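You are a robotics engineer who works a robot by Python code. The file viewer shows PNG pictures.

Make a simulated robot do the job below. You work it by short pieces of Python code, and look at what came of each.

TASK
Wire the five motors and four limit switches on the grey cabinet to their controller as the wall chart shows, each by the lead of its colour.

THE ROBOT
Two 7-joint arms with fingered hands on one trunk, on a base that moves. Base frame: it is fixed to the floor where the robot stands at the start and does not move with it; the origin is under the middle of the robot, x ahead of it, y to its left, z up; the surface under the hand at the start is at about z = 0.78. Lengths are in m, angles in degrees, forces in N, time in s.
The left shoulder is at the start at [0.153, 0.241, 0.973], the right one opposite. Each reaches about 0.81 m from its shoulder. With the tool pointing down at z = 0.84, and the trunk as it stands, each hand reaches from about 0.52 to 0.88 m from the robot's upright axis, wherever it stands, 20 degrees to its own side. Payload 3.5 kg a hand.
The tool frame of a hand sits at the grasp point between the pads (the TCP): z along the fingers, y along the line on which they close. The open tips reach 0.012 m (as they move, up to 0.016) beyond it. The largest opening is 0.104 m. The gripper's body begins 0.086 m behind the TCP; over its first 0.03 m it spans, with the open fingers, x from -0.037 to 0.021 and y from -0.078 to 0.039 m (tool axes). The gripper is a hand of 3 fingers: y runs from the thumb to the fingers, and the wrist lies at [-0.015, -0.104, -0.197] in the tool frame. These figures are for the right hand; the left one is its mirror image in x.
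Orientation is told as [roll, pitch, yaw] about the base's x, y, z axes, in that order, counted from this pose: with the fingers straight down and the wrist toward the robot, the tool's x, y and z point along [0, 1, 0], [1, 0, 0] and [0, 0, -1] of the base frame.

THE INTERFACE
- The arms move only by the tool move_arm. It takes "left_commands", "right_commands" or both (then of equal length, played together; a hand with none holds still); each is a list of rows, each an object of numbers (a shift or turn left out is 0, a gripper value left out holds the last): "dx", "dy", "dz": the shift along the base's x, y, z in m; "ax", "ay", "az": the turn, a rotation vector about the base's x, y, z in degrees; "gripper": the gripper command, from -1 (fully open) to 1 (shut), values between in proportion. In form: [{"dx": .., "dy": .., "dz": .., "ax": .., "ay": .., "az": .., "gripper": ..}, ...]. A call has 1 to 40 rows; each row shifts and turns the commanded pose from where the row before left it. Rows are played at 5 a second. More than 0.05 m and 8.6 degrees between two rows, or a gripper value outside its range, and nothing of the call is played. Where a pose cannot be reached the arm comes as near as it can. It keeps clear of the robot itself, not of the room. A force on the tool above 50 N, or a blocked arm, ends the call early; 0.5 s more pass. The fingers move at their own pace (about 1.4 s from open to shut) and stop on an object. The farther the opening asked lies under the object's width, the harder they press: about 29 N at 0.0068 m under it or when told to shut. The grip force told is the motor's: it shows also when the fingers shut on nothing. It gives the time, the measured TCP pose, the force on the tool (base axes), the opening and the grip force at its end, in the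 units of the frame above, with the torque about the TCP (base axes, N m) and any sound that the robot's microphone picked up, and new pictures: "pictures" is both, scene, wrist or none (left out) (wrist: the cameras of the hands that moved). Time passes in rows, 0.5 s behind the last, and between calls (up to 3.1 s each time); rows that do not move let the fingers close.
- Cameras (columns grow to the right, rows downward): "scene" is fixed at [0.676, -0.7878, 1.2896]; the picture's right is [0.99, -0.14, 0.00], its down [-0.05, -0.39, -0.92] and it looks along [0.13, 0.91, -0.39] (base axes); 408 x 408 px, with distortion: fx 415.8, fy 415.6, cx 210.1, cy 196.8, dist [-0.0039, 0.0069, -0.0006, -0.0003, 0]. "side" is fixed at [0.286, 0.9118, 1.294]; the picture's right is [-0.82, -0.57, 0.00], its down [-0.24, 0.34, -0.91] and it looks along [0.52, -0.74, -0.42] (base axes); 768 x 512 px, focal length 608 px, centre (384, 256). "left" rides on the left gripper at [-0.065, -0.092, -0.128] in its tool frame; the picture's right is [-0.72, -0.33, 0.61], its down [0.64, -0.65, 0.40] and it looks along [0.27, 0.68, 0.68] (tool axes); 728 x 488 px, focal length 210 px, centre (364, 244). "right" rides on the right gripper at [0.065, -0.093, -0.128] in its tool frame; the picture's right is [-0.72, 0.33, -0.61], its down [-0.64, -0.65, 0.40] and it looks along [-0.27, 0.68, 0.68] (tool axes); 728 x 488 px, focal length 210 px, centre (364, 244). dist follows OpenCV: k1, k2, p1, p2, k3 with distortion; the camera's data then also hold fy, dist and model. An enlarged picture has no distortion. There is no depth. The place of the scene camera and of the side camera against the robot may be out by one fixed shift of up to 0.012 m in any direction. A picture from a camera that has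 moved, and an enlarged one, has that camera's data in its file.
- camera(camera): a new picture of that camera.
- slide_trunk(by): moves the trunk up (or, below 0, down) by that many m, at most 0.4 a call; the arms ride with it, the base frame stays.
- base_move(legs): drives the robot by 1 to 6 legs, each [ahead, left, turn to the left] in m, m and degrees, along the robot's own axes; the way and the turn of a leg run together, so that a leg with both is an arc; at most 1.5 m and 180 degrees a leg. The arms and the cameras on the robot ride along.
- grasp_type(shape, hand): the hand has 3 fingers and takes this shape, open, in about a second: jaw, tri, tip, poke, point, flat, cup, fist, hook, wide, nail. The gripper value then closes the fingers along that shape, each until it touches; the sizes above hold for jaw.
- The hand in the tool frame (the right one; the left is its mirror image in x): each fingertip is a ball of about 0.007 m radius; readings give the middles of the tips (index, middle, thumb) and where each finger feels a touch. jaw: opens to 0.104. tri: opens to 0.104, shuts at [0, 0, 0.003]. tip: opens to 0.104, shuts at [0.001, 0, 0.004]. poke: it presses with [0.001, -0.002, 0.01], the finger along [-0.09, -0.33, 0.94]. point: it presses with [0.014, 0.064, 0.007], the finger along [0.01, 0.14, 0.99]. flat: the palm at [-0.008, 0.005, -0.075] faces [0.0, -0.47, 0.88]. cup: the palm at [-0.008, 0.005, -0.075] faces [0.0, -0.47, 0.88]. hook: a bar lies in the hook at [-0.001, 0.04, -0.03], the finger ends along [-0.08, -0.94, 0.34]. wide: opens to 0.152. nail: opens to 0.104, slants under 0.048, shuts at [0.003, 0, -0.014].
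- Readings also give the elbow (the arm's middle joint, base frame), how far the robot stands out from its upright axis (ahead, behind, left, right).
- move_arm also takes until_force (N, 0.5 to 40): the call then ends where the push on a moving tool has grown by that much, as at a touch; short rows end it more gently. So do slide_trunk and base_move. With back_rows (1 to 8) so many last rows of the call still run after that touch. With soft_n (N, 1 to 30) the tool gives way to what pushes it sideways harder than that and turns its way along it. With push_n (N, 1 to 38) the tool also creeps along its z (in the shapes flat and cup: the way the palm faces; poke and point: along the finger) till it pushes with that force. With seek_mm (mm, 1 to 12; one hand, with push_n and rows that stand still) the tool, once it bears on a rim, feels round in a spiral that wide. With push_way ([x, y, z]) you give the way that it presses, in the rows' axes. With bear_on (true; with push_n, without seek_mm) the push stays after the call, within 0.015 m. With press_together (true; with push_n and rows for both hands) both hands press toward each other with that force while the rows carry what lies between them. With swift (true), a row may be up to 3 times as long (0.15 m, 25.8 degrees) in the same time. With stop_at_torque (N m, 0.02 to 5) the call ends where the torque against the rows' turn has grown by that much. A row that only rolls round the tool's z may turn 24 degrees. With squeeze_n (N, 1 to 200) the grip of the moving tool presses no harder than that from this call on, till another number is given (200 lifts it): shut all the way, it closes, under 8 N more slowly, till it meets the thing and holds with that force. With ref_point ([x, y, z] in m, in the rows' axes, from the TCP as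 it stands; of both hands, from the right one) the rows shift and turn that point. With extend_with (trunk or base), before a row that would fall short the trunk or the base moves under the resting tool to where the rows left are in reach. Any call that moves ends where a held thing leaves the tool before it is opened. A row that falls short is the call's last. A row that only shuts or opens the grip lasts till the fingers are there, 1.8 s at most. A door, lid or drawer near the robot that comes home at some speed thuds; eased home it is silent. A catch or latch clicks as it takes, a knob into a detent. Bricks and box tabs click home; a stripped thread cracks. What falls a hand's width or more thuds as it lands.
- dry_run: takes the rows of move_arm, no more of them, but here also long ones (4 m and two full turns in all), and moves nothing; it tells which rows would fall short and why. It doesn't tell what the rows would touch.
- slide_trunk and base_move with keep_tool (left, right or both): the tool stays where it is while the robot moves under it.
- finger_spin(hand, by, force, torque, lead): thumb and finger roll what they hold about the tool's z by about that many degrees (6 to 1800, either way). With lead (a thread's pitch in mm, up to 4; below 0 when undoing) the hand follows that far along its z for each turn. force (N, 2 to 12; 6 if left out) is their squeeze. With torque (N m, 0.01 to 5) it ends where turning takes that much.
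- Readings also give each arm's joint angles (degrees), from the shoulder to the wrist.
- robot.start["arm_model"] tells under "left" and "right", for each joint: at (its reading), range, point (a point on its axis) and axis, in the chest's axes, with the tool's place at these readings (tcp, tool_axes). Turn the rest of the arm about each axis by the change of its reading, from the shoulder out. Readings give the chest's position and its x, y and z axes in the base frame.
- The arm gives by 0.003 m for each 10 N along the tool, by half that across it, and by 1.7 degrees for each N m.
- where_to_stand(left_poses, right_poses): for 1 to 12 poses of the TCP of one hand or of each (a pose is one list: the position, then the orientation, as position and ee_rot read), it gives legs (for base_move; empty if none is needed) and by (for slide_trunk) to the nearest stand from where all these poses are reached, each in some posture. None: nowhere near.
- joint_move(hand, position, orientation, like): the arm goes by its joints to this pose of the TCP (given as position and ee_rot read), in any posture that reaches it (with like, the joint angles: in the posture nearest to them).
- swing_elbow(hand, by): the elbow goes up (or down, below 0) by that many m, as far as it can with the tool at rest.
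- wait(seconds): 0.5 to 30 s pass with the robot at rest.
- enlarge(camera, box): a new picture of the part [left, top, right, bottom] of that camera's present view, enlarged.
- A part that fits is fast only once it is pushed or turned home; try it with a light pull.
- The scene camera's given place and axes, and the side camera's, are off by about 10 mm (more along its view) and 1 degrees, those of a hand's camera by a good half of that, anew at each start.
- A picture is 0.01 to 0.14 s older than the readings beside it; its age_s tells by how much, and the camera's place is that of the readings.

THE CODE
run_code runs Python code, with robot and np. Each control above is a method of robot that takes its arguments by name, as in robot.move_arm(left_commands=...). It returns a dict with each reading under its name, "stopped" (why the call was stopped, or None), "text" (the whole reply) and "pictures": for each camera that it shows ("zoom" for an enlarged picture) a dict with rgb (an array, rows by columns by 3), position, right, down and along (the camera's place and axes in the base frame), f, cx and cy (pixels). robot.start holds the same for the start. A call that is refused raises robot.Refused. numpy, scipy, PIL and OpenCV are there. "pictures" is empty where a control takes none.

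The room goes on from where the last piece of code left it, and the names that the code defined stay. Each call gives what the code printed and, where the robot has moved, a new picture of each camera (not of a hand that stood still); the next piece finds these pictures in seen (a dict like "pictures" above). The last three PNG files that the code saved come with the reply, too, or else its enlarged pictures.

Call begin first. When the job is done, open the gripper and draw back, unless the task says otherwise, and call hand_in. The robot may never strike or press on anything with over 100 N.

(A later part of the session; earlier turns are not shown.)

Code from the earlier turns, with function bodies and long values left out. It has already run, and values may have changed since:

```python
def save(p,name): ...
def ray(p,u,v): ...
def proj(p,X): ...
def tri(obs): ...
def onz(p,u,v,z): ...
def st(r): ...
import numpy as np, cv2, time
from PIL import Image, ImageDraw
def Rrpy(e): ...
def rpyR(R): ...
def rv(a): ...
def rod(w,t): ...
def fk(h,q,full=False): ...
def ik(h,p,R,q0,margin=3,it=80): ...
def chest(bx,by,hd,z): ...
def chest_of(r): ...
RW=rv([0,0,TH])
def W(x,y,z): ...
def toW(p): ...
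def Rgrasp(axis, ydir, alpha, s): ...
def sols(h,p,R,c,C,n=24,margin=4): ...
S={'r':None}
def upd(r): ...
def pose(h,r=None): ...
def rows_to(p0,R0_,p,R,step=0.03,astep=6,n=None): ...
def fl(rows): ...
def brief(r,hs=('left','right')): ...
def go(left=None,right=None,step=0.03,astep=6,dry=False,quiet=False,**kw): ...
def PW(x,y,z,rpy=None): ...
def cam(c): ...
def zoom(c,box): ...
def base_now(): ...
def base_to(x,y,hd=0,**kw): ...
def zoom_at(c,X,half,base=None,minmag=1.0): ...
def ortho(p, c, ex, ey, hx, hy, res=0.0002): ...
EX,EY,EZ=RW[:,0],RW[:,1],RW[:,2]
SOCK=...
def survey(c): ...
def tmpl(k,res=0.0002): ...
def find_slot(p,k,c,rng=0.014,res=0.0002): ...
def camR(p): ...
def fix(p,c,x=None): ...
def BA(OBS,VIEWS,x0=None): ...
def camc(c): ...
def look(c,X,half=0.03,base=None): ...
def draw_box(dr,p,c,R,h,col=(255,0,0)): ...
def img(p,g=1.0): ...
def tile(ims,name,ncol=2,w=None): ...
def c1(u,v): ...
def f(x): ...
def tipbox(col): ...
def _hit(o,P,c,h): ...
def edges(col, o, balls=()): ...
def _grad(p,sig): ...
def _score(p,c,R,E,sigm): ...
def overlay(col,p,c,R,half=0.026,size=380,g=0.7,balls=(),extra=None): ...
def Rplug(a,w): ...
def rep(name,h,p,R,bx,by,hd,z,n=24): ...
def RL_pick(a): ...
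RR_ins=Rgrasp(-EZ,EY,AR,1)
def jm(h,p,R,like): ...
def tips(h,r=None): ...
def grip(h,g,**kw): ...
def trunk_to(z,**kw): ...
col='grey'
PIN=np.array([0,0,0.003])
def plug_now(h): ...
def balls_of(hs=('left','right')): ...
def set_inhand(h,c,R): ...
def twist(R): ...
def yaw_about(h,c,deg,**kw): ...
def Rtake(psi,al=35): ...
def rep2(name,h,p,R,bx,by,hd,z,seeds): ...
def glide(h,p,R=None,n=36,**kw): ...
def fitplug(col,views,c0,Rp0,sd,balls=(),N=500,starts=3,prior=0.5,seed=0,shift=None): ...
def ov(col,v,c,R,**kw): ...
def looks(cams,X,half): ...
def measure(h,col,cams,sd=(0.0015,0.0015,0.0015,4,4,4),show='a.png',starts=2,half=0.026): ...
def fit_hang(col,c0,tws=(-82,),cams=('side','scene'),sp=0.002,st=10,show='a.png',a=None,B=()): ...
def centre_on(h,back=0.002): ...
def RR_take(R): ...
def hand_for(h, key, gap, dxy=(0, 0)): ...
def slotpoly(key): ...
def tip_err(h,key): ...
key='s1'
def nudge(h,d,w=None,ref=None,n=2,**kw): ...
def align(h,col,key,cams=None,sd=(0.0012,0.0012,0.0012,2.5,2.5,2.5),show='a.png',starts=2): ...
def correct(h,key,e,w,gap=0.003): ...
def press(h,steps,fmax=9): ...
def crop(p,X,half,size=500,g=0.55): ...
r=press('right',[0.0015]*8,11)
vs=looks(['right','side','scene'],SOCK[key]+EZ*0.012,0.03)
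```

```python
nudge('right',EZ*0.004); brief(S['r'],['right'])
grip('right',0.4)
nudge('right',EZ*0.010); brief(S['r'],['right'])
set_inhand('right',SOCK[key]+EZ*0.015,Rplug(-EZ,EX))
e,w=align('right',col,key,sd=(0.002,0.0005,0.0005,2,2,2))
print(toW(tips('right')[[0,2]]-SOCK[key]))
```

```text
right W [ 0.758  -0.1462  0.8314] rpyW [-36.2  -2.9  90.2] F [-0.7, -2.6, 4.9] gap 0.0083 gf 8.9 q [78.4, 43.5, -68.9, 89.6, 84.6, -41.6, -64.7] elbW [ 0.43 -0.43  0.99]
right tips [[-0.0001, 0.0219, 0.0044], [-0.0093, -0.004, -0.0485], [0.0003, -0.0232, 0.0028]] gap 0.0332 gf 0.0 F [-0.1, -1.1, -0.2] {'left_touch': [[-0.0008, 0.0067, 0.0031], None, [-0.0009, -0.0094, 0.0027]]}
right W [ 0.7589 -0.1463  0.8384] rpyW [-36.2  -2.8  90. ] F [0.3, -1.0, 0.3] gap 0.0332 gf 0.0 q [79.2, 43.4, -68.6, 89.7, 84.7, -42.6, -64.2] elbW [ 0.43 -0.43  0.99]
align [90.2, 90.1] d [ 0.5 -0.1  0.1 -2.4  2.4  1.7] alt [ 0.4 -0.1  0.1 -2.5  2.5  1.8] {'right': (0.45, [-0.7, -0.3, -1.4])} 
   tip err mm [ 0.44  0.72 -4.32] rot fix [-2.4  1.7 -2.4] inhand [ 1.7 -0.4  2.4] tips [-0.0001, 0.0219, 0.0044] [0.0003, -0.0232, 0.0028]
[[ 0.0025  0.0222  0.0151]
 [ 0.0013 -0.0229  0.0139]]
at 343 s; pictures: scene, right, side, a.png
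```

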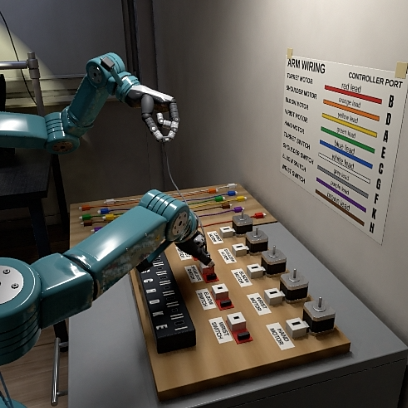

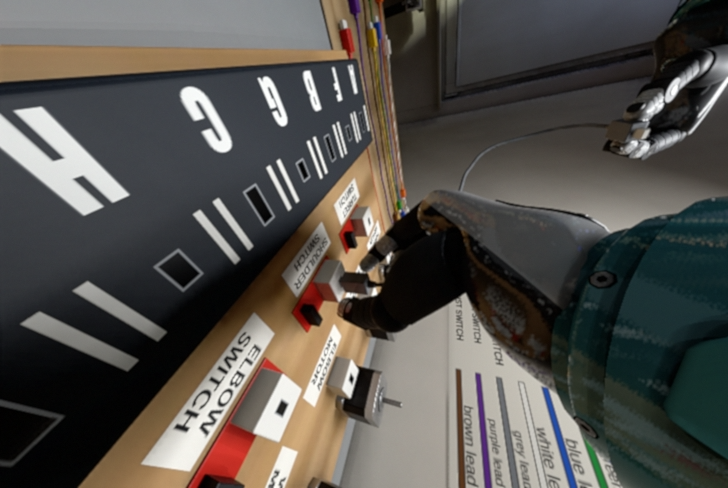

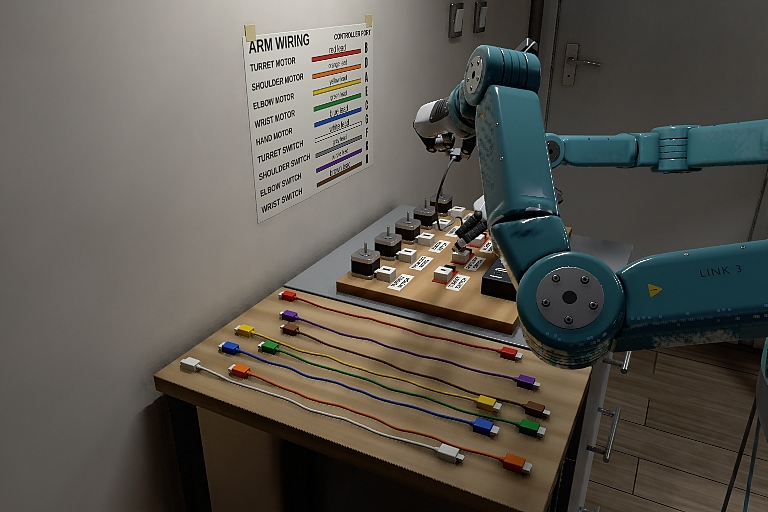

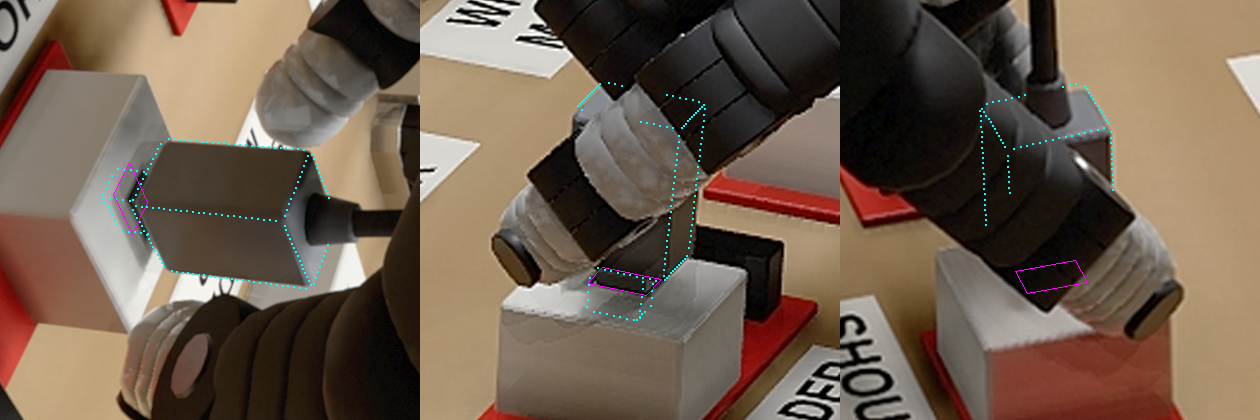

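```python
nudge('right',EZ*0.004-EX*0.0018+EY*0.0005)
grip('right',1,squeeze_n=8); grip('right',1,squeeze_n=22)
r=upd(robot.move_arm(right_commands=[{'gripper':1}]*4)); print(r['right_grasp_force'],r['right_mean force'])
r=press('right',[0.002]*10,15)
vs=looks(['right','side','scene'],SOCK[key]+EZ*0.012,0.03)
tile([crop(v,SOCK[key]+EZ*0.012,0.02) for v in vs],'a.png',3)
```

```text
right tips [[0.0021, 0.0089, 0.0035], [-0.0082, -0.0044, -0.0524], [-0.0003, -0.0133, 0.0027]] gap 0.0091 gf 7.9 F [0.0, -0.3, 0.4] {'left_touch': [[-0.0006, 0.006, 0.0033], None, [-0.0011, -0.0088, 0.0029]], 'right_touch': [[0.0011, 0.0044, 0.0036], None, [-0.0002, -0.0062, 0.0036]]}
right tips [[0.0001, 0.0088, 0.0028], [-0.0082, -0.0034, -0.0579], [-0.0001, -0.0115, 0.0016]] gap 0.008 gf 21.9 F [-0.6, -0.1, -0.9] {'left_touch': [[-0.0006, 0.0068, 0.0035], None, [-0.0001, -0.0095, 0.0027]], 'right_touch': [[0.0011, 0.0051, 0.003], None, [-0.0003, -0.0067, 0.0027]]}
22.2 [-0.34, -0.3, -0.39]
z 0.8424 F [-0.1 -0.1  2.4] gf 22.1 tips [0.0001, 0.0088, 0.0028] [-0.0001, -0.0115, 0.0016] {} None
z 0.8427 F [-0.4 -0.6  5.2] gf 22.3 tips [0.0001, 0.0088, 0.0028] [-0.0014, -0.0119, 0.0015] {} None
z 0.8423 F [-0.7 -0.4  7.6] gf 21.9 tips [0.0001, 0.0088, 0.0028] [-0.0014, -0.0119, 0.0015] {} None
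z 0.8409 F [-1.1 -1.  10.8] gf 22.1 tips [0.0001, 0.0088, 0.0028] [-0.0014, -0.0119, 0.0015] {} None
z 0.839 F [-1.  -0.9 10.1] gf 22.2 tips [0.0014, 0.008, 0.0036] [-0.0011, -0.0109, 0.0019] {'heard': 'snap'} None
z 0.8388 F [-0.6 -2.  12.5] gf 22.0 tips [0.0014, 0.008, 0.0036] [-0.0011, -0.0109, 0.0019] {} None
z 0.8385 F [-0.7 -0.8 13.4] gf 21.9 tips [0.0014, 0.008, 0.0036] [-0.0011, -0.0109, 0.0019] {} None
z 0.8375 F [-0.8 -0.9 16.3] gf 21.9 tips [0.0014, 0.008, 0.0036] [-0.0011, -0.0109, 0.0019] {} None
at 360 s; pictures: scene, right, side, a.png
```

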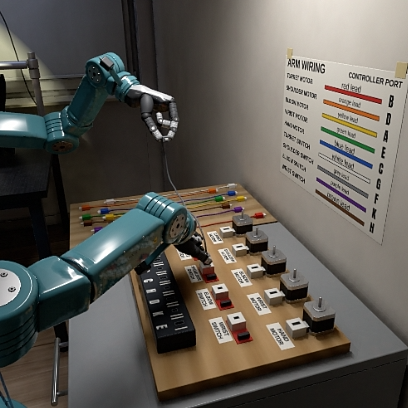

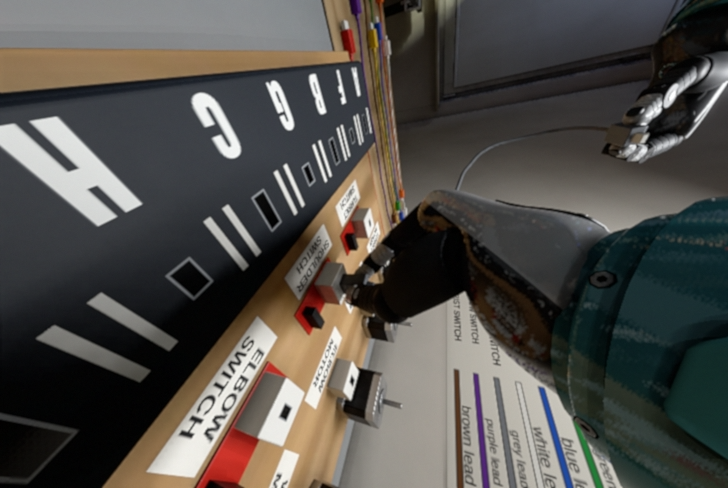

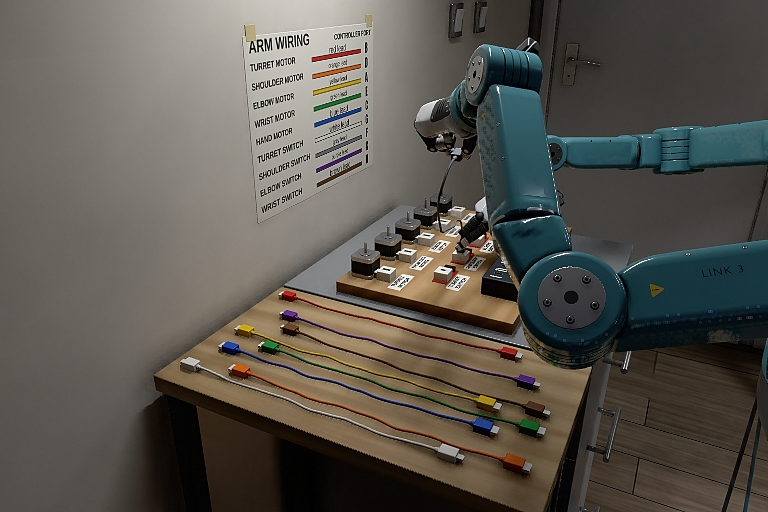

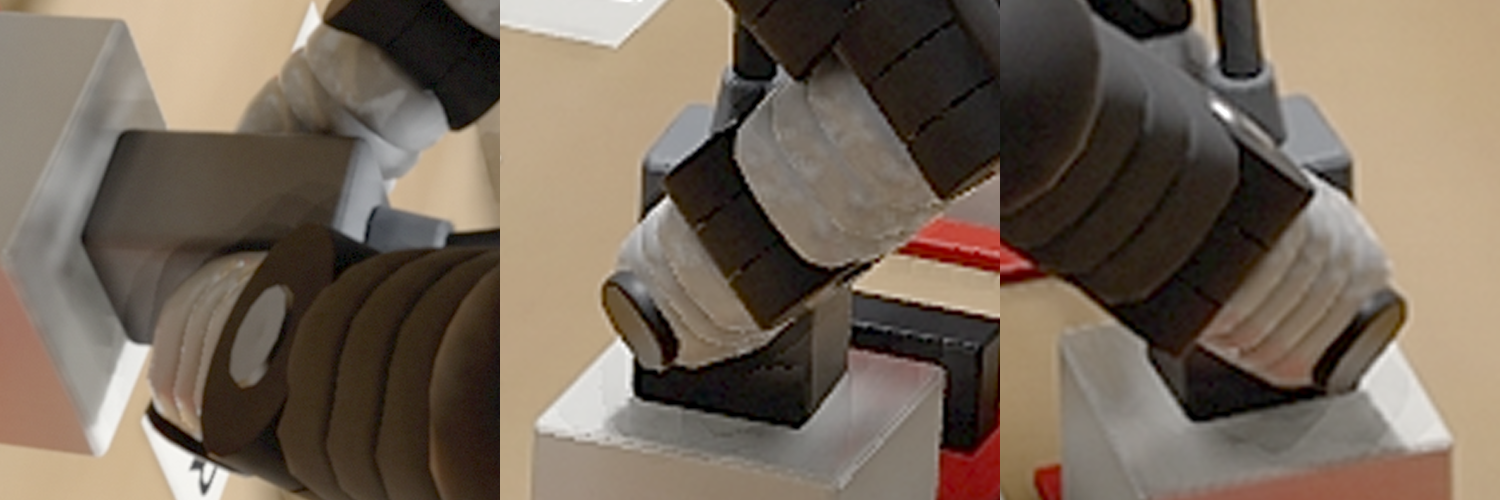

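```python
lib16=r'''
def force(h,r=None):
    r=r or S['r']; return toW(np.array(r.get(h+'_mean force',r[h+'_contact_force'])))
def step(h,d,still=2,**kw):
    r=upd(robot.move_arm(**{h+'_commands':fl([dict(dx=d[0],dy=d[1],dz=d[2])])+[{}]*still},**kw))
    if r.get('heard'): S.setdefault('heard',[]).append(r['heard'])
    return r
def pline(h,r): print('  z',r[h+'_position'][2],'F',np.round(force(h,r),1),'gf',r[h+'_grasp_force'],'gap',r[h+'_finger_gap'],r.get('heard',''),r['stopped'] or '')
def press(h,steps,fmax=9,until_snap=False):
    for d in steps:
        r=step(h,-EZ*d); pline(h,r)
        if force(h)[2]>fmax or (until_snap and r.get('heard')): break
    return r
def to_force(h,fz,tol=0.8):
    for i in range(8):
        e=force(h)[2]-fz
        if abs(e)<tol: break
        r=step(h,EZ*float(np.clip(e/1600,-0.005,0.005))); pline(h,r)
'''
open('lib16.py','w').write(lib16); exec(lib16)
to_force('right',-2.5); to_force('right',0)
grip('right',0.4)
p,R=pose('right')
go(right=(p-R[:,2]*0.03,None),step=0.008)
go(right=(p-R[:,2]*0.12+EZ*0.03,None),step=0.02)
vs=looks(['right','side','scene'],SOCK[key]+EZ*0.012,0.03)
c,R,b=fitplug(col,vs,SOCK[key]+EZ*0.011,Rplug(-EZ,EX),[0.001,0.0005,0.0005,2,2,2],shift=[0.001,0.0002,0.0002],starts=1); print(toW(c-SOCK[key]),b)
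tile([ov(col,v,c,R) for v in vs],'a.png',3)
```

```text
z 0.8387 F [ 0.1 -1.  10.8] gf 22.1 gap 0.0081  
  z 0.8397 F [ 2.1 -1.1  4.4] gf 21.4 gap 0.008  
  z 0.8402 F [ 2.8 -0.5  0. ] gf 22.0 gap 0.0079  
  z 0.8407 F [1.5 0.2 0.3] gf 21.8 gap 0.0077  
  z 0.8414 F [ 1.1 -0.4 -1.1] gf 21.7 gap 0.0073  
  z 0.8422 F [ 0.6 -0.8 -3.1] gf 22.3 gap 0.0065  
  z 0.8438 F [ 0.4 -1.  -0.2] gf 22.2 gap 0.0064  
right tips [[0.0003, 0.0234, 0.0038], [-0.0091, -0.0038, -0.0483], [0.0003, -0.0239, 0.0026]] gap 0.0317 gf 0.1 F [-0.8, 0.1, -0.4] {'left_touch': [[-0.0003, 0.0058, 0.0033], None, [-0.0012, -0.0089, 0.0029]]}
right W [ 0.7396 -0.1466  0.8677] rpyW [-36.1  -2.8  90.1] F [0.0, 0.5, 0.0] gap 0.0316 gf 0.1 q [80.5, 46.8, -67.2, 97.1, 82.4, -45.4, -57.8] elbW [ 0.43 -0.44  1.  ]
right W [ 0.6856 -0.1518  0.9702] rpyW [-36.1  -2.8  90.1] F [-1.1, 1.1, -0.2] gap 0.0316 gf 0.0 q [90.3, 53.9, -63.2, 111.7, 85.7, -55.5, -45.3] elbW [ 0.41 -0.47  1.05]
[-0.0007  0.0003  0.0126] [(np.float64(189.1645386967187), array([-0.0016, -0.0007, -0.0003,  0.7759, -1.503 ,  3.5102]))]
at 372 s; pictures: scene, right, side, a.png
```

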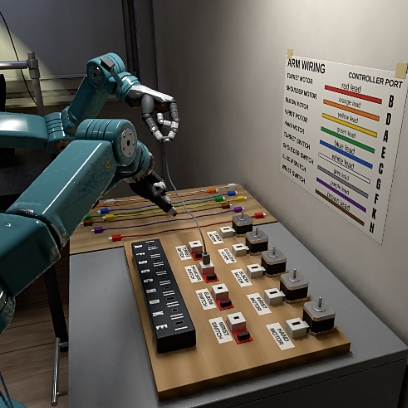

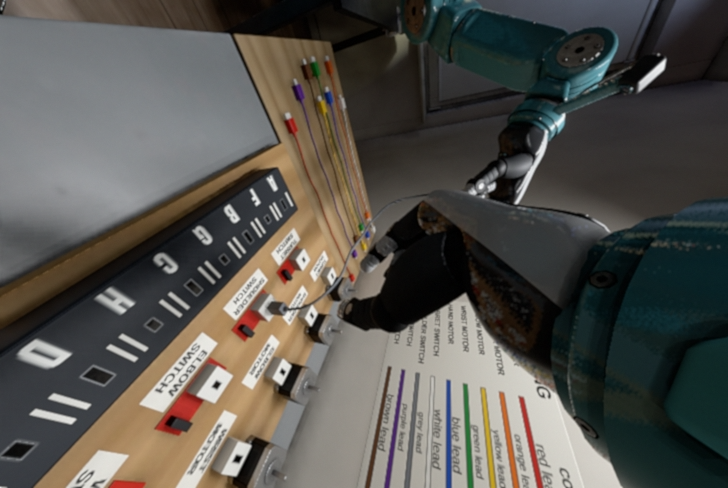

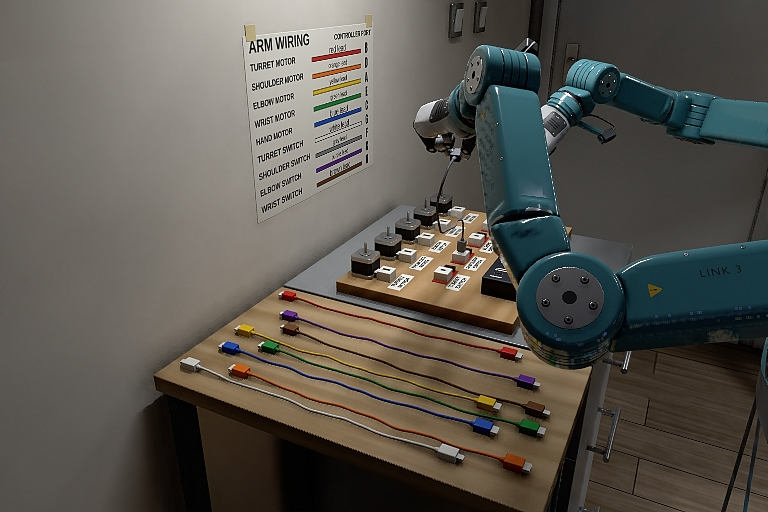

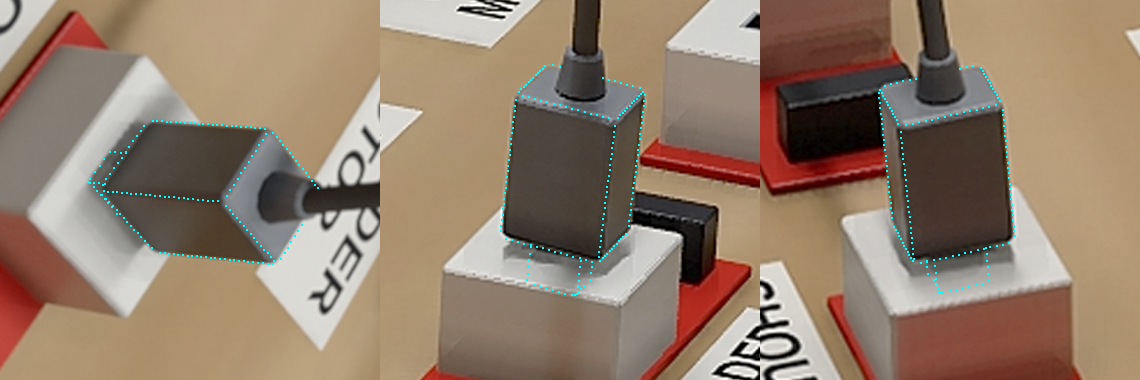

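```python
tgt=SOCK[key]+EZ*0.0165-RR_ins@PIN
go(right=(tgt-RR_ins[:,2]*0.03,RR_ins),step=0.02)
go(right=(tgt,RR_ins),step=0.008)
print(toW(tips('right')[[0,2]]-SOCK[key]))
grip('right',1,squeeze_n=8); grip('right',1,squeeze_n=22)
r=press('right',[0.002]*10,14)
vs=looks(['right','side','scene'],SOCK[key]+EZ*0.012,0.03); ims=[crop(v,SOCK[key]+EZ*0.012,0.02,420) for v in vs]
to_force('right',5,1.5)
grip('right',0.4)
p,R=pose('right')
go(right=(p-R[:,2]*0.03,None),step=0.008)
go(right=(p-R[:,2]*0.12+EZ*0.03,None),step=0.02)
lib17=r'''
def seated(col,key,cams=('side','scene'),show=None):
    vs=looks(cams,SOCK[key]+EZ*0.012,0.03)
    c,R,b=fitplug(col,vs,SOCK[key]+EZ*0.0115,Rplug(-EZ,EX),[0.001,0.0005,0.0005,2,2,2],shift=[0.001 if v['cam'] in('left','right') else 0.0002 for v in vs],starts=1)
    print('seat',col,key,'centre-socket mm',np.round(toW(c-SOCK[key])*1e3,2),'proud',round((c-SOCK[key])[2]*1e3-10.9,2),'rot',np.round(b[0][1][3:],1),'score',round(b[0][0]))
    ims=[ov(col,v,c,R,size=420) for v in vs]
    if show: tile(ims,show,3)
    return ims
'''
open('lib17.py','w').write(lib17); exec(lib17)
tile(ims+seated(col,key,('right','side','scene')),'a.png',3)
```

```text
right W [ 0.7399 -0.1464  0.8636] rpyW [-34.8  -0.2  90.1] F [0.6, 0.0, -0.2] gap 0.0316 gf 0.0 q [82.4, 45.5, -69.2, 96.0, 81.6, -47.6, -56.9] elbW [ 0.43 -0.44  1.01]
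right W [ 0.7567 -0.1453  0.8411] rpyW [-35.3   0.   90.2] F [0.6, 0.2, 0.6] gap 0.0316 gf 0.0 q [80.6, 42.8, -69.5, 90.3, 82.1, -45.5, -61.6] elbW [ 0.44 -0.42  1.  ]
[[-0.0005  0.0245  0.0169]
 [-0.001  -0.0228  0.0179]]
right tips [[0.0019, 0.0092, 0.004], [-0.0082, -0.004, -0.0526], [-0.0013, -0.0119, 0.004]] gap 0.0056 gf 8.2 F [-0.7, 1.1, 0.0] {'left_touch': [[-0.0007, 0.0058, 0.0029], None, [-0.001, -0.0092, 0.0028]], 'right_touch': [[0.001, 0.0047, 0.0034], None, [-0.0004, -0.0066, 0.0031]]}
right tips [[0.001, 0.0093, 0.0036], [-0.0078, -0.0037, -0.0573], [-0.0007, -0.0115, 0.0025]] gap 0.0043 gf 21.8 F [-0.2, 1.4, -0.3] {'left_touch': [[-0.0009, 0.0062, 0.0032], None, [-0.0014, -0.0091, 0.0031]], 'right_touch': [[0.0015, 0.006, 0.0041], None, [0.0008, -0.006, 0.0034]]}
  z 0.8411 F [-0.9  1.1  1.6] gf 21.6 gap 0.0041  
  z 0.8386 F [-1.7  1.   5. ] gf 22.0 gap 0.0041  
  z 0.8382 F [-1.5  0.8  6.6] gf 21.9 gap 0.0041  
  z 0.8379 F [-2.3  0.3  7.9] gf 21.5 gap 0.004  
  z 0.8376 F [-2.4  0.4  9.3] gf 22.1 gap 0.004  
  z 0.8374 F [-3.   0.2 11.7] gf 22.0 gap 0.004  
  z 0.8371 F [-3.2 -0.1 15. ] gf 22.0 gap 0.004  
  z 0.8376 F [-2.   0.7  9.9] gf 22.1 gap 0.004  
  z 0.8382 F [-0.8  0.7  6. ] gf 22.2 gap 0.004  
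right tips [[0.0005, 0.0232, 0.0045], [-0.0088, -0.0048, -0.0492], [0.0008, -0.024, 0.0028]] gap 0.0309 gf 0.0 F [0.3, 0.6, -0.8] {'left_touch': [[-0.0018, 0.0067, 0.0044], None, [-0.001, -0.0082, 0.004]]}
right W [ 0.7406 -0.1484  0.859 ] rpyW [-35.4   0.1  90.1] F [0.0, -0.5, 0.6] gap 0.0314 gf 0.0 q [81.4, 45.4, -68.5, 96.2, 80.3, -47.4, -56.9] elbW [ 0.43 -0.43  1.  ]
  OFF right [-0.0009 -0.0015 -0.0036] 0.3
right W [ 0.6907 -0.1454  0.9649] rpyW [-35.2   0.2  90.1] F [0.1, -0.1, -0.1] gap 0.0314 gf 0.0 q [91.6, 51.0, -64.3, 110.1, 83.7, -58.6, -44.3] elbW [ 0.42 -0.46  1.05]
seat grey s1 centre-socket mm [ 0.26 -0.06 10.86] proud -0.04 rot [ 2.4 -0.2  0.2] score 201
at 390 s; pictures: scene, right, side, a.png
```

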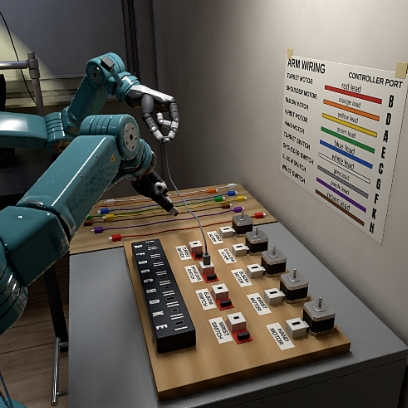

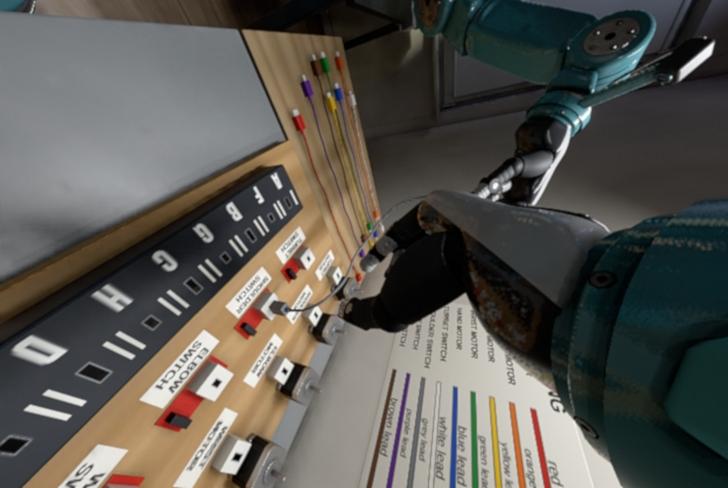

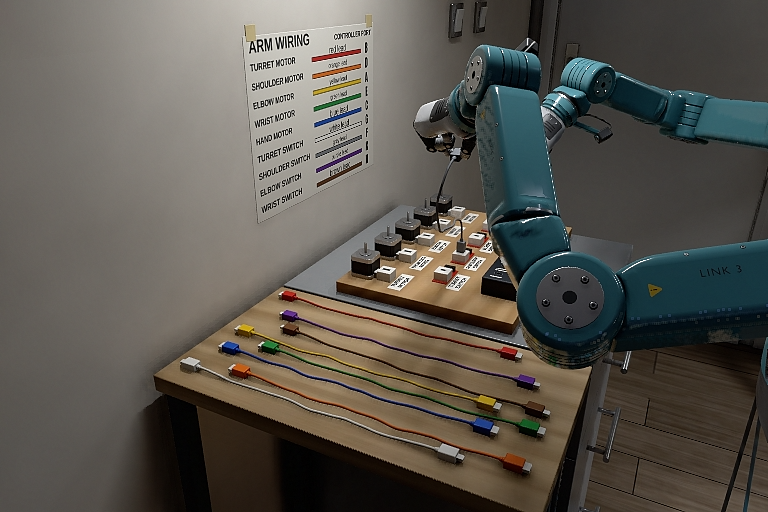

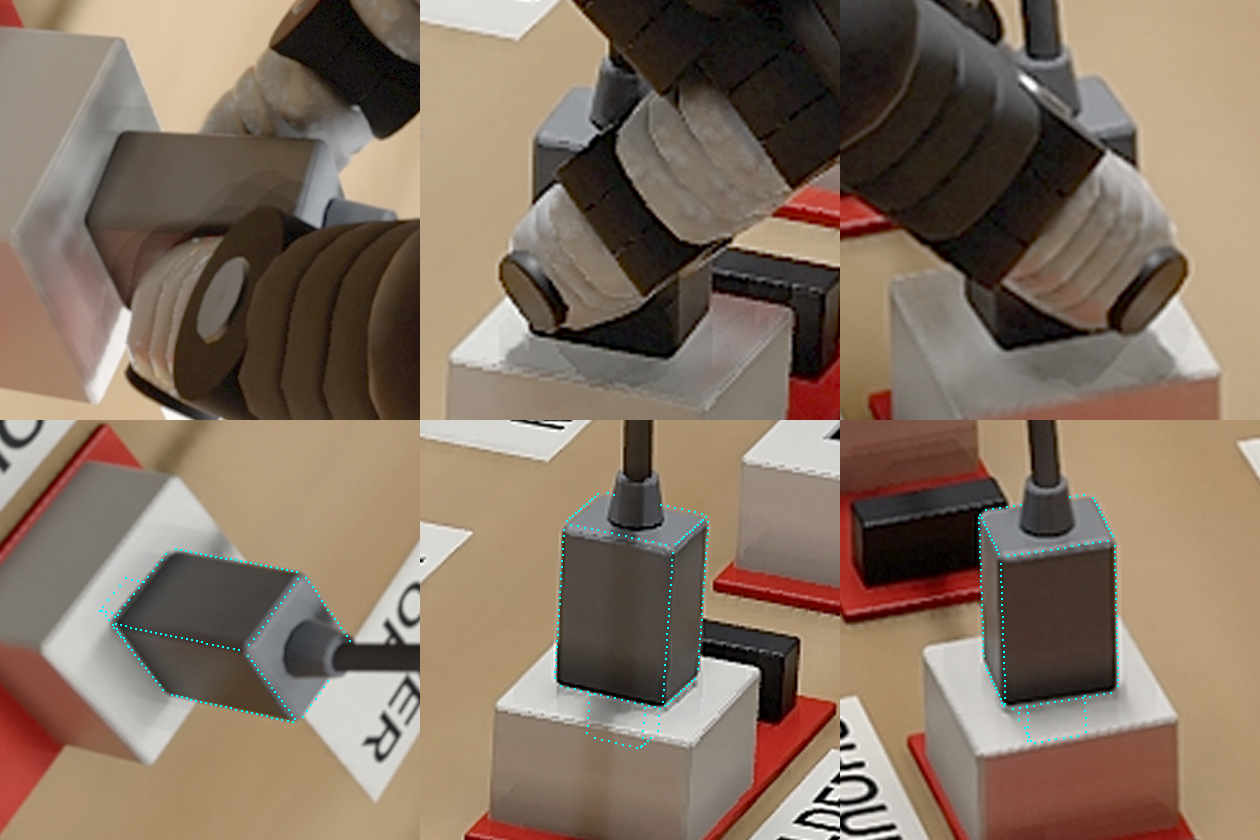

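```python
go(right=(W(0.58,-0.36,1.12),RR_ins),step=0.025)
go(left=PW(0.66,-0.05,1.0,[-20,0,0]),step=0.015,astep=4)
base_to(0.10,-0.26,keep_tool='left'); brief(S['r'])
key='F'
go(left=hand_for('left',key,0.06),dry=True)
```

```text
right W [ 0.5772 -0.3598  1.1224] rpyW [-35.1  -0.2  89.7] F [0.9, -0.5, -0.2] gap 0.0314 gf 0.0 q [100.0, 80.4, -42.9, 103.8, 120.2, -85.5, -67.2] elbW [ 0.29 -0.54  1.1 ]
left W [ 0.6617 -0.0512  1.0023] rpyW [-20.1   0.    0.2] F [0.4, 0.8, -0.4] gap 0.0117 gf 10.1 q [94.8, 10.7, -60.6, 99.6, 49.8, -94.2, 81.3] elbW [0.51 0.27 1.05]
base [ 0.1027 -0.2624  0.2   ] None
left W [ 0.6614 -0.0567  1.0024] rpyW [-20.2   0.    0. ] F [-0.5, 0.6, 0.0] gap 0.0118 gf 9.9 q [83.4, 51.7, -43.2, 112.9, 69.6, -85.8, 57.1] elbW [0.4  0.2  1.03]
right W [ 0.5735 -0.6233  1.1207] rpyW [-35.1  -0.1  89.4] F [0.0, -0.3, -0.3] gap 0.0314 gf 0.0 q [100.2, 80.3, -42.8, 103.7, 120.1, -85.7, -67.2] elbW [ 0.28 -0.8   1.1 ]
every row is in reach
left fingertips at the last pose, as now bent (base frame): [[0.677, 0.006, 0.917], [0.669, -0.038, 0.963], [0.653, 0.001, 0.915]]
at 402 s; pictures: scene, right, left, side
```

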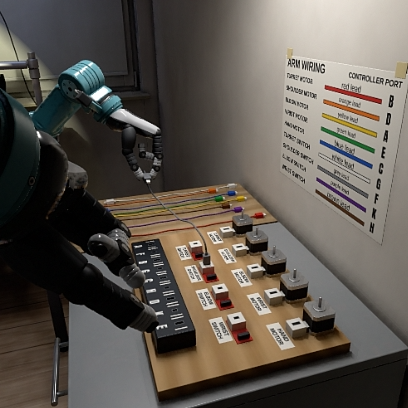

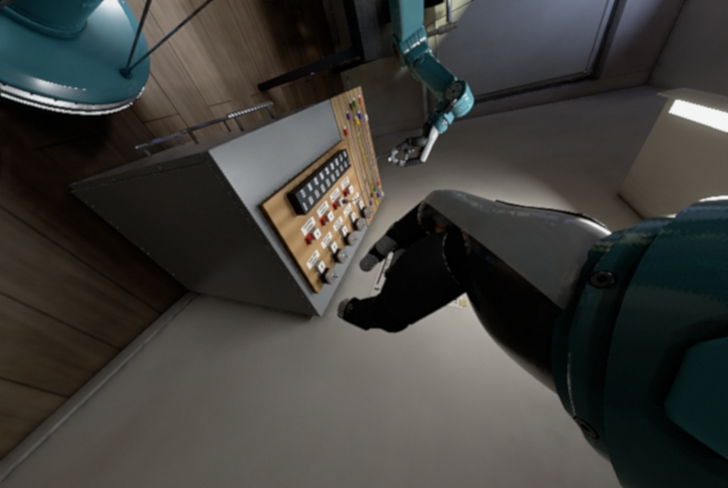

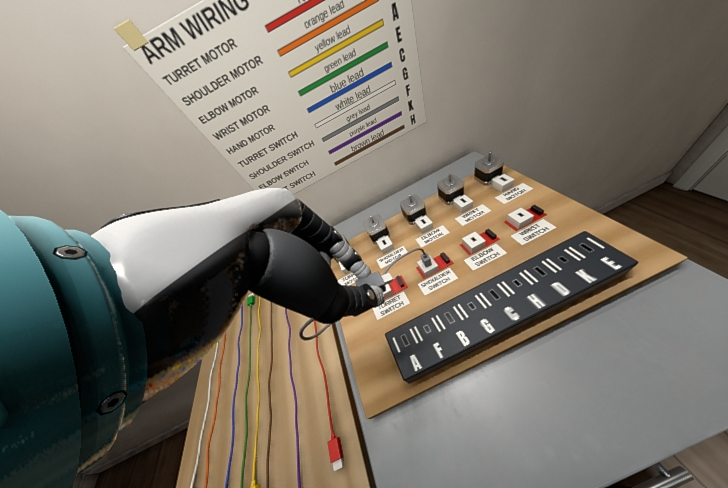

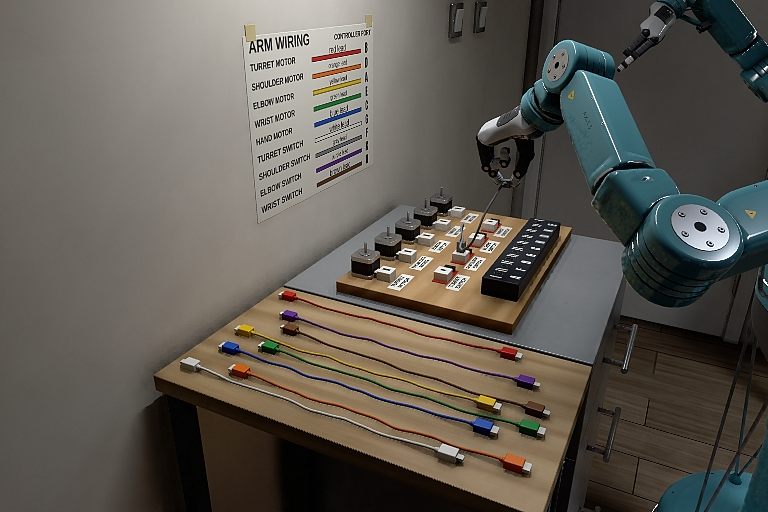

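```python
go(right=(W(0.50,-0.60,1.22),RR_ins),step=0.025)
go(left=hand_for('left',key,0.06),step=0.012,astep=4)
measure('left',col,['left','side','scene'],sd=(0.0015,0.0015,0.0015,4,4,4))
```

```text
right W [ 0.5001 -0.6016  1.218 ] rpyW [-35.2  -0.2  89.9] F [-0.6, -0.3, 0.4] gap 0.0314 gf 0.1 q [117.7, 71.0, -35.3, 101.1, 122.9, -103.5, -48.7] elbW [ 0.31 -0.78  1.13]
left W [ 0.6603 -0.0967  0.9217] rpyW [50.9 -3.3  1.3] F [0.2, 0.4, 0.7] gap 0.011 gf 9.1 q [113.6, 13.4, -107.6, 101.4, 49.4, -115.1, 66.0] elbW [0.5  0.02 1.13]
fit [140.5, 138.8] d [ 1.9  0.2  0.9 -2.2 -8.4  1.4] alt [ 1.7  0.1  1.3 -1.1 -6.7  1.8] inhand mm [-0.8 -0.4  7.8] alpha -59.5 ay -1.8 shifts {'side': [-0.4, 0.1, -0.6], 'scene': [-0.6, 0.3, 0.4]}
at 408 s; pictures: scene, right, left, side, a.png
```

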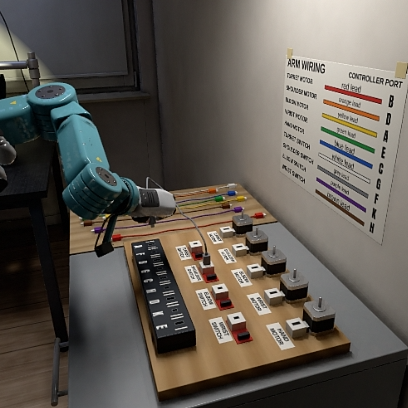

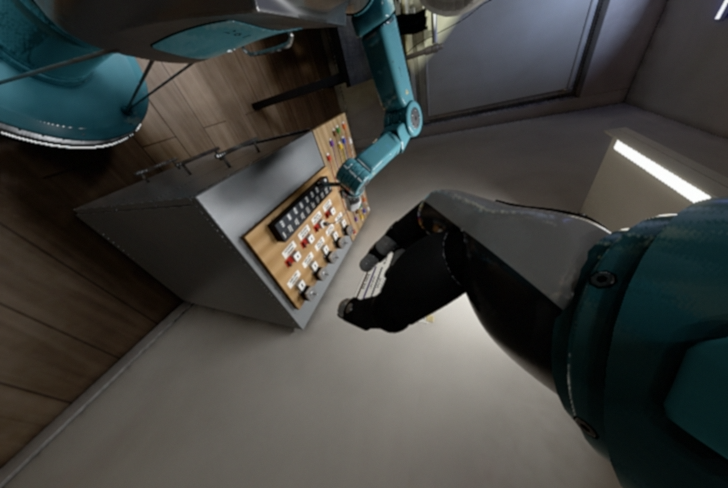

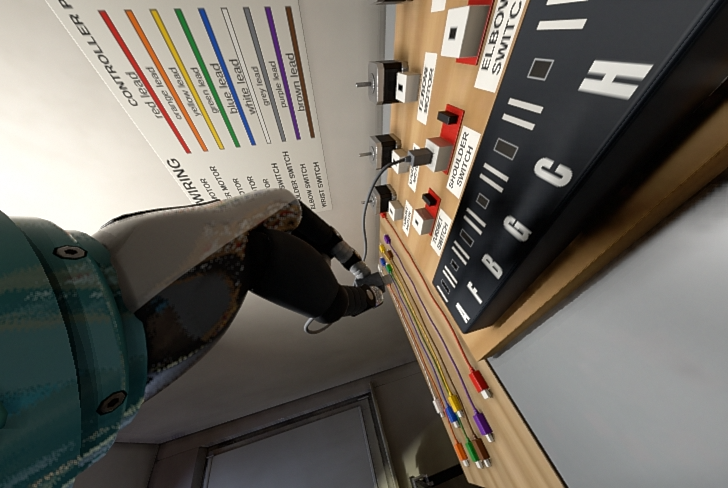

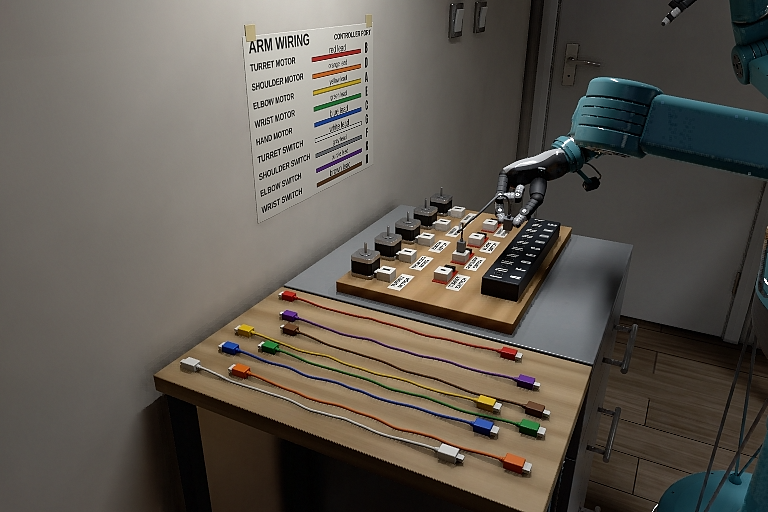

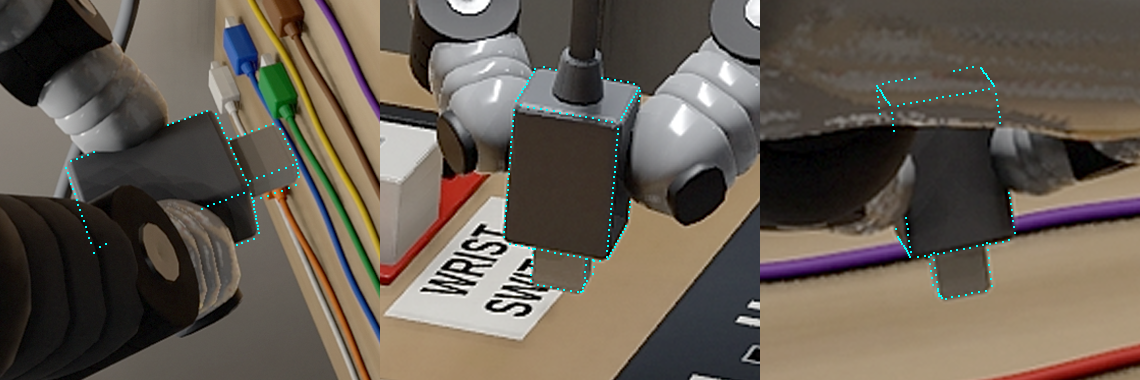

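```python
r=upd(robot.swing_elbow(hand='left',by=0.08)); brief(r,['left'])
go(left=hand_for('left',key,0.03),step=0.008,astep=3)
go(left=hand_for('left',key,0.006),step=0.006)
e,w=align('left',col,key,sd=(0.0015,0.0015,0.0015,3,4,3))
```

```text
left W [ 0.661  -0.0974  0.9204] rpyW [50.9 -3.2  1.3] F [0.1, -0.3, -0.5] gap 0.012 gf 10.0 q [131.4, 3.9, -128.5, 101.4, 69.0, -96.5, 77.4] elbW [ 0.48 -0.02  1.21]
left W [ 0.6597 -0.0959  0.8919] rpyW [59.8 -1.7 -1.2] F [0.7, 0.0, -0.5] gap 0.011 gf 9.8 q [126.3, -0.1, -130.8, 99.2, 65.2, -101.2, 74.5] elbW [ 0.49 -0.04  1.18]
left W [ 0.6591 -0.0959  0.8656] rpyW [59.6 -2.1 -0.8] F [-0.9, -0.1, 0.4] gap 0.0115 gf 9.6 q [121.3, -0.5, -131.2, 97.3, 62.1, -102.2, 76.5] elbW [ 0.5  -0.05  1.15]
align [100.2, 100.2] d [-0.5 -2.4 -1.8 -0.2  0.2 -1.6] alt [-0.5 -2.5 -1.8 -0.2  0.2 -1.6] {'left': (0.92, [-0.3, 0.3, 0.4])} 
   tip err mm [-3.19  2.08  6.02] rot fix [-0.3 -1.3 -0.4] inhand [ 1.1 -3.1  9. ] tips [-0.0008, 0.0094, 0.0037] [-0.0018, -0.0143, 0.0026]
at 413 s; pictures: scene, left, side, a.png
```

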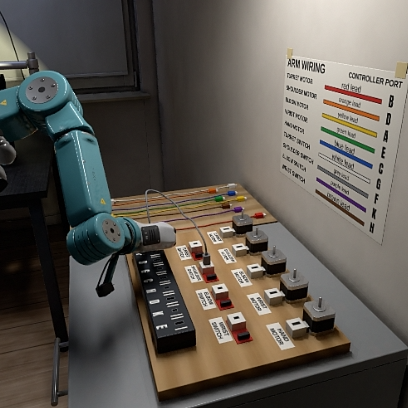

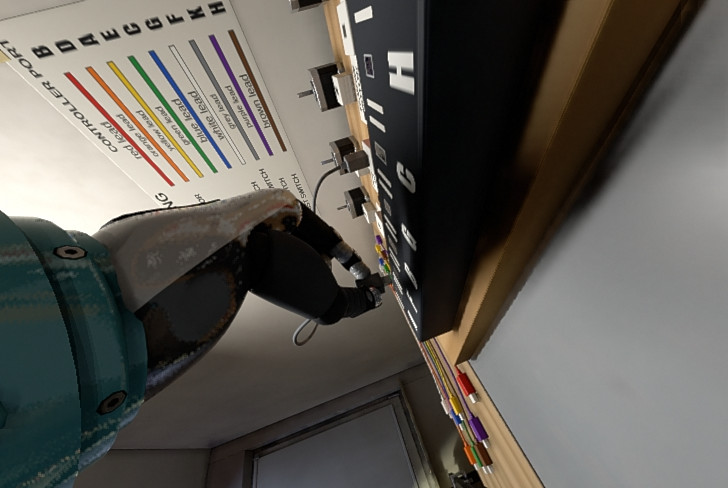

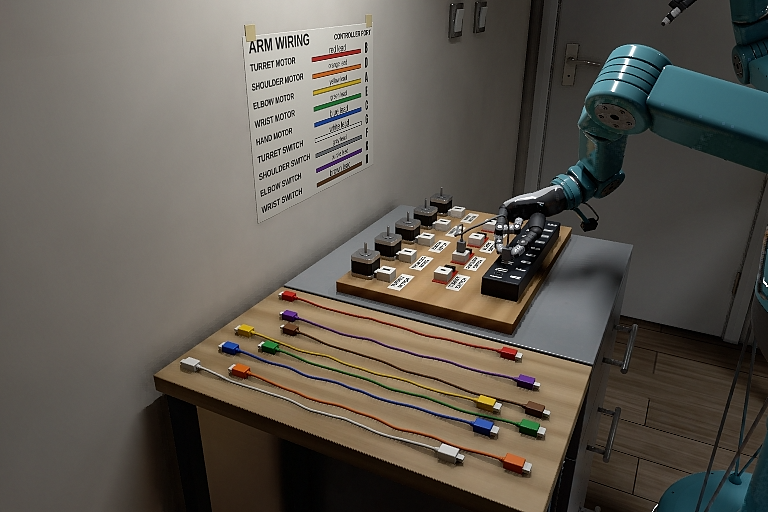

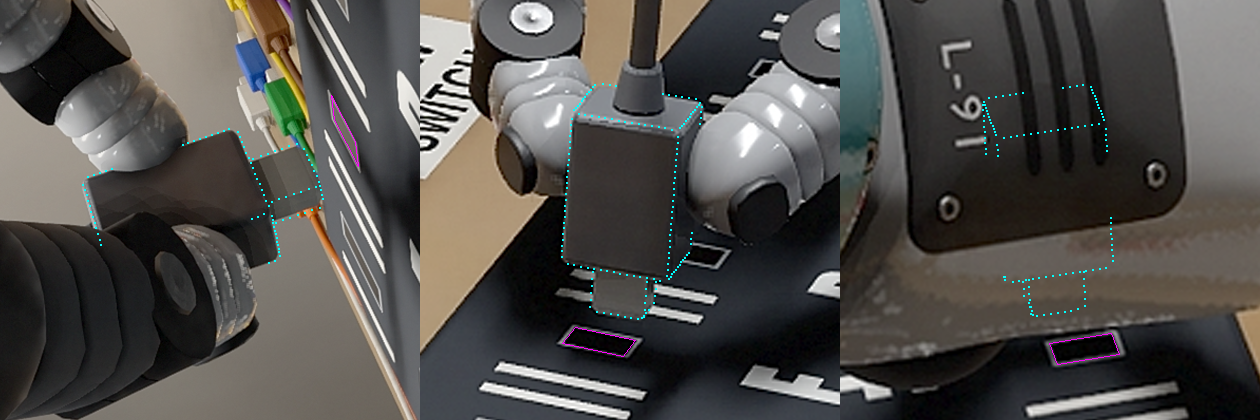

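```python
correct('left',key,e,w,0.0025)
e,w=align('left',col,key,cams=['left','side'],sd=(0.001,0.001,0.001,2,3,2))
```

```text
align [95.5, 95.5] d [ 0.6  0.9  0.2 -0.  -0.4  1.3] alt [ 0.6  0.9  0.2 -0.  -0.4  1.3] {'left': (0.51, [-4.1, 2.7, -0.2])} 
   tip err mm [0.38 0.53 2.66] rot fix [0.4 0.8 0.1] inhand [ 0.4 -2.3  9.2] tips [-0.0008, 0.0094, 0.0037] [0.0001, -0.0152, 0.0038]
at 414 s; pictures: scene, left, side, a.png
```

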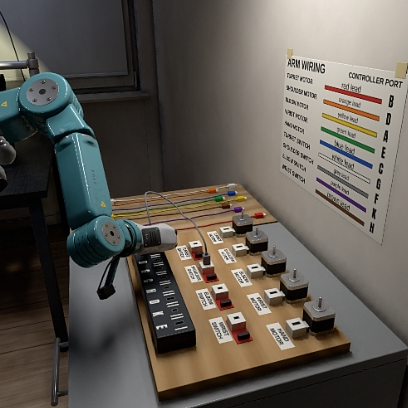

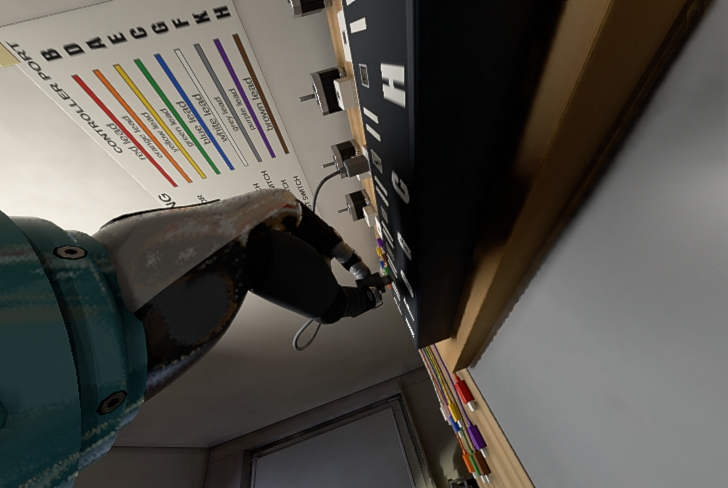

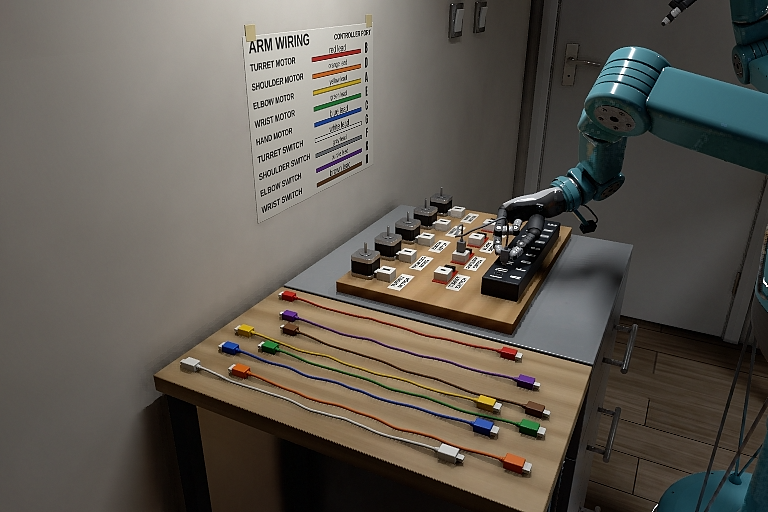

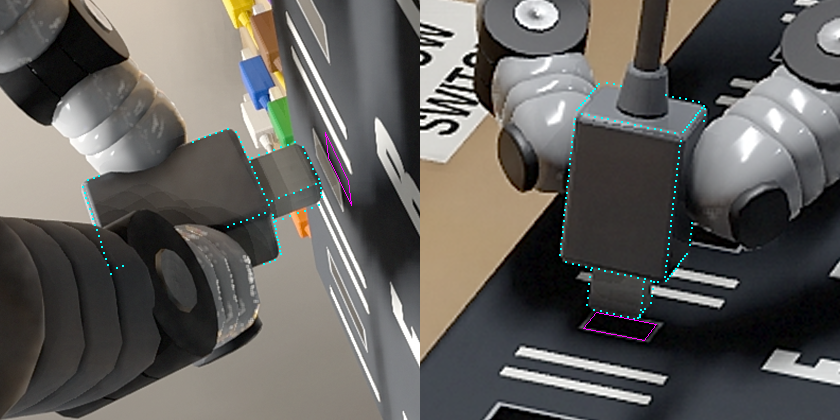

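```python
nudge('left',RW@np.array([-0.0003,-0.0004,0]))
r=press('left',[0.003,0.002,0.002,0.0015,0.0015,0.0015,0.0015],5.5)
vs=looks(['left','side'],SOCK[key]+EZ*0.012,0.03); tile([crop(v,SOCK[key]+EZ*0.012,0.022,600) for v in vs],'a.png')
```

```text
z 0.8593 F [-0.3  0.1  0.3] gf 9.7 gap 0.0109  
  z 0.8588 F [ 0.8 -0.5  2.6] gf 22.1 gap 0.012  
  z 0.8576 F [ 0.  -1.1  5.2] gf 21.8 gap 0.0111  
  z 0.8581 F [ 0.3 -1.   6.6] gf 22.0 gap 0.0112
at 418 s; pictures: scene, left, side, a.png
```

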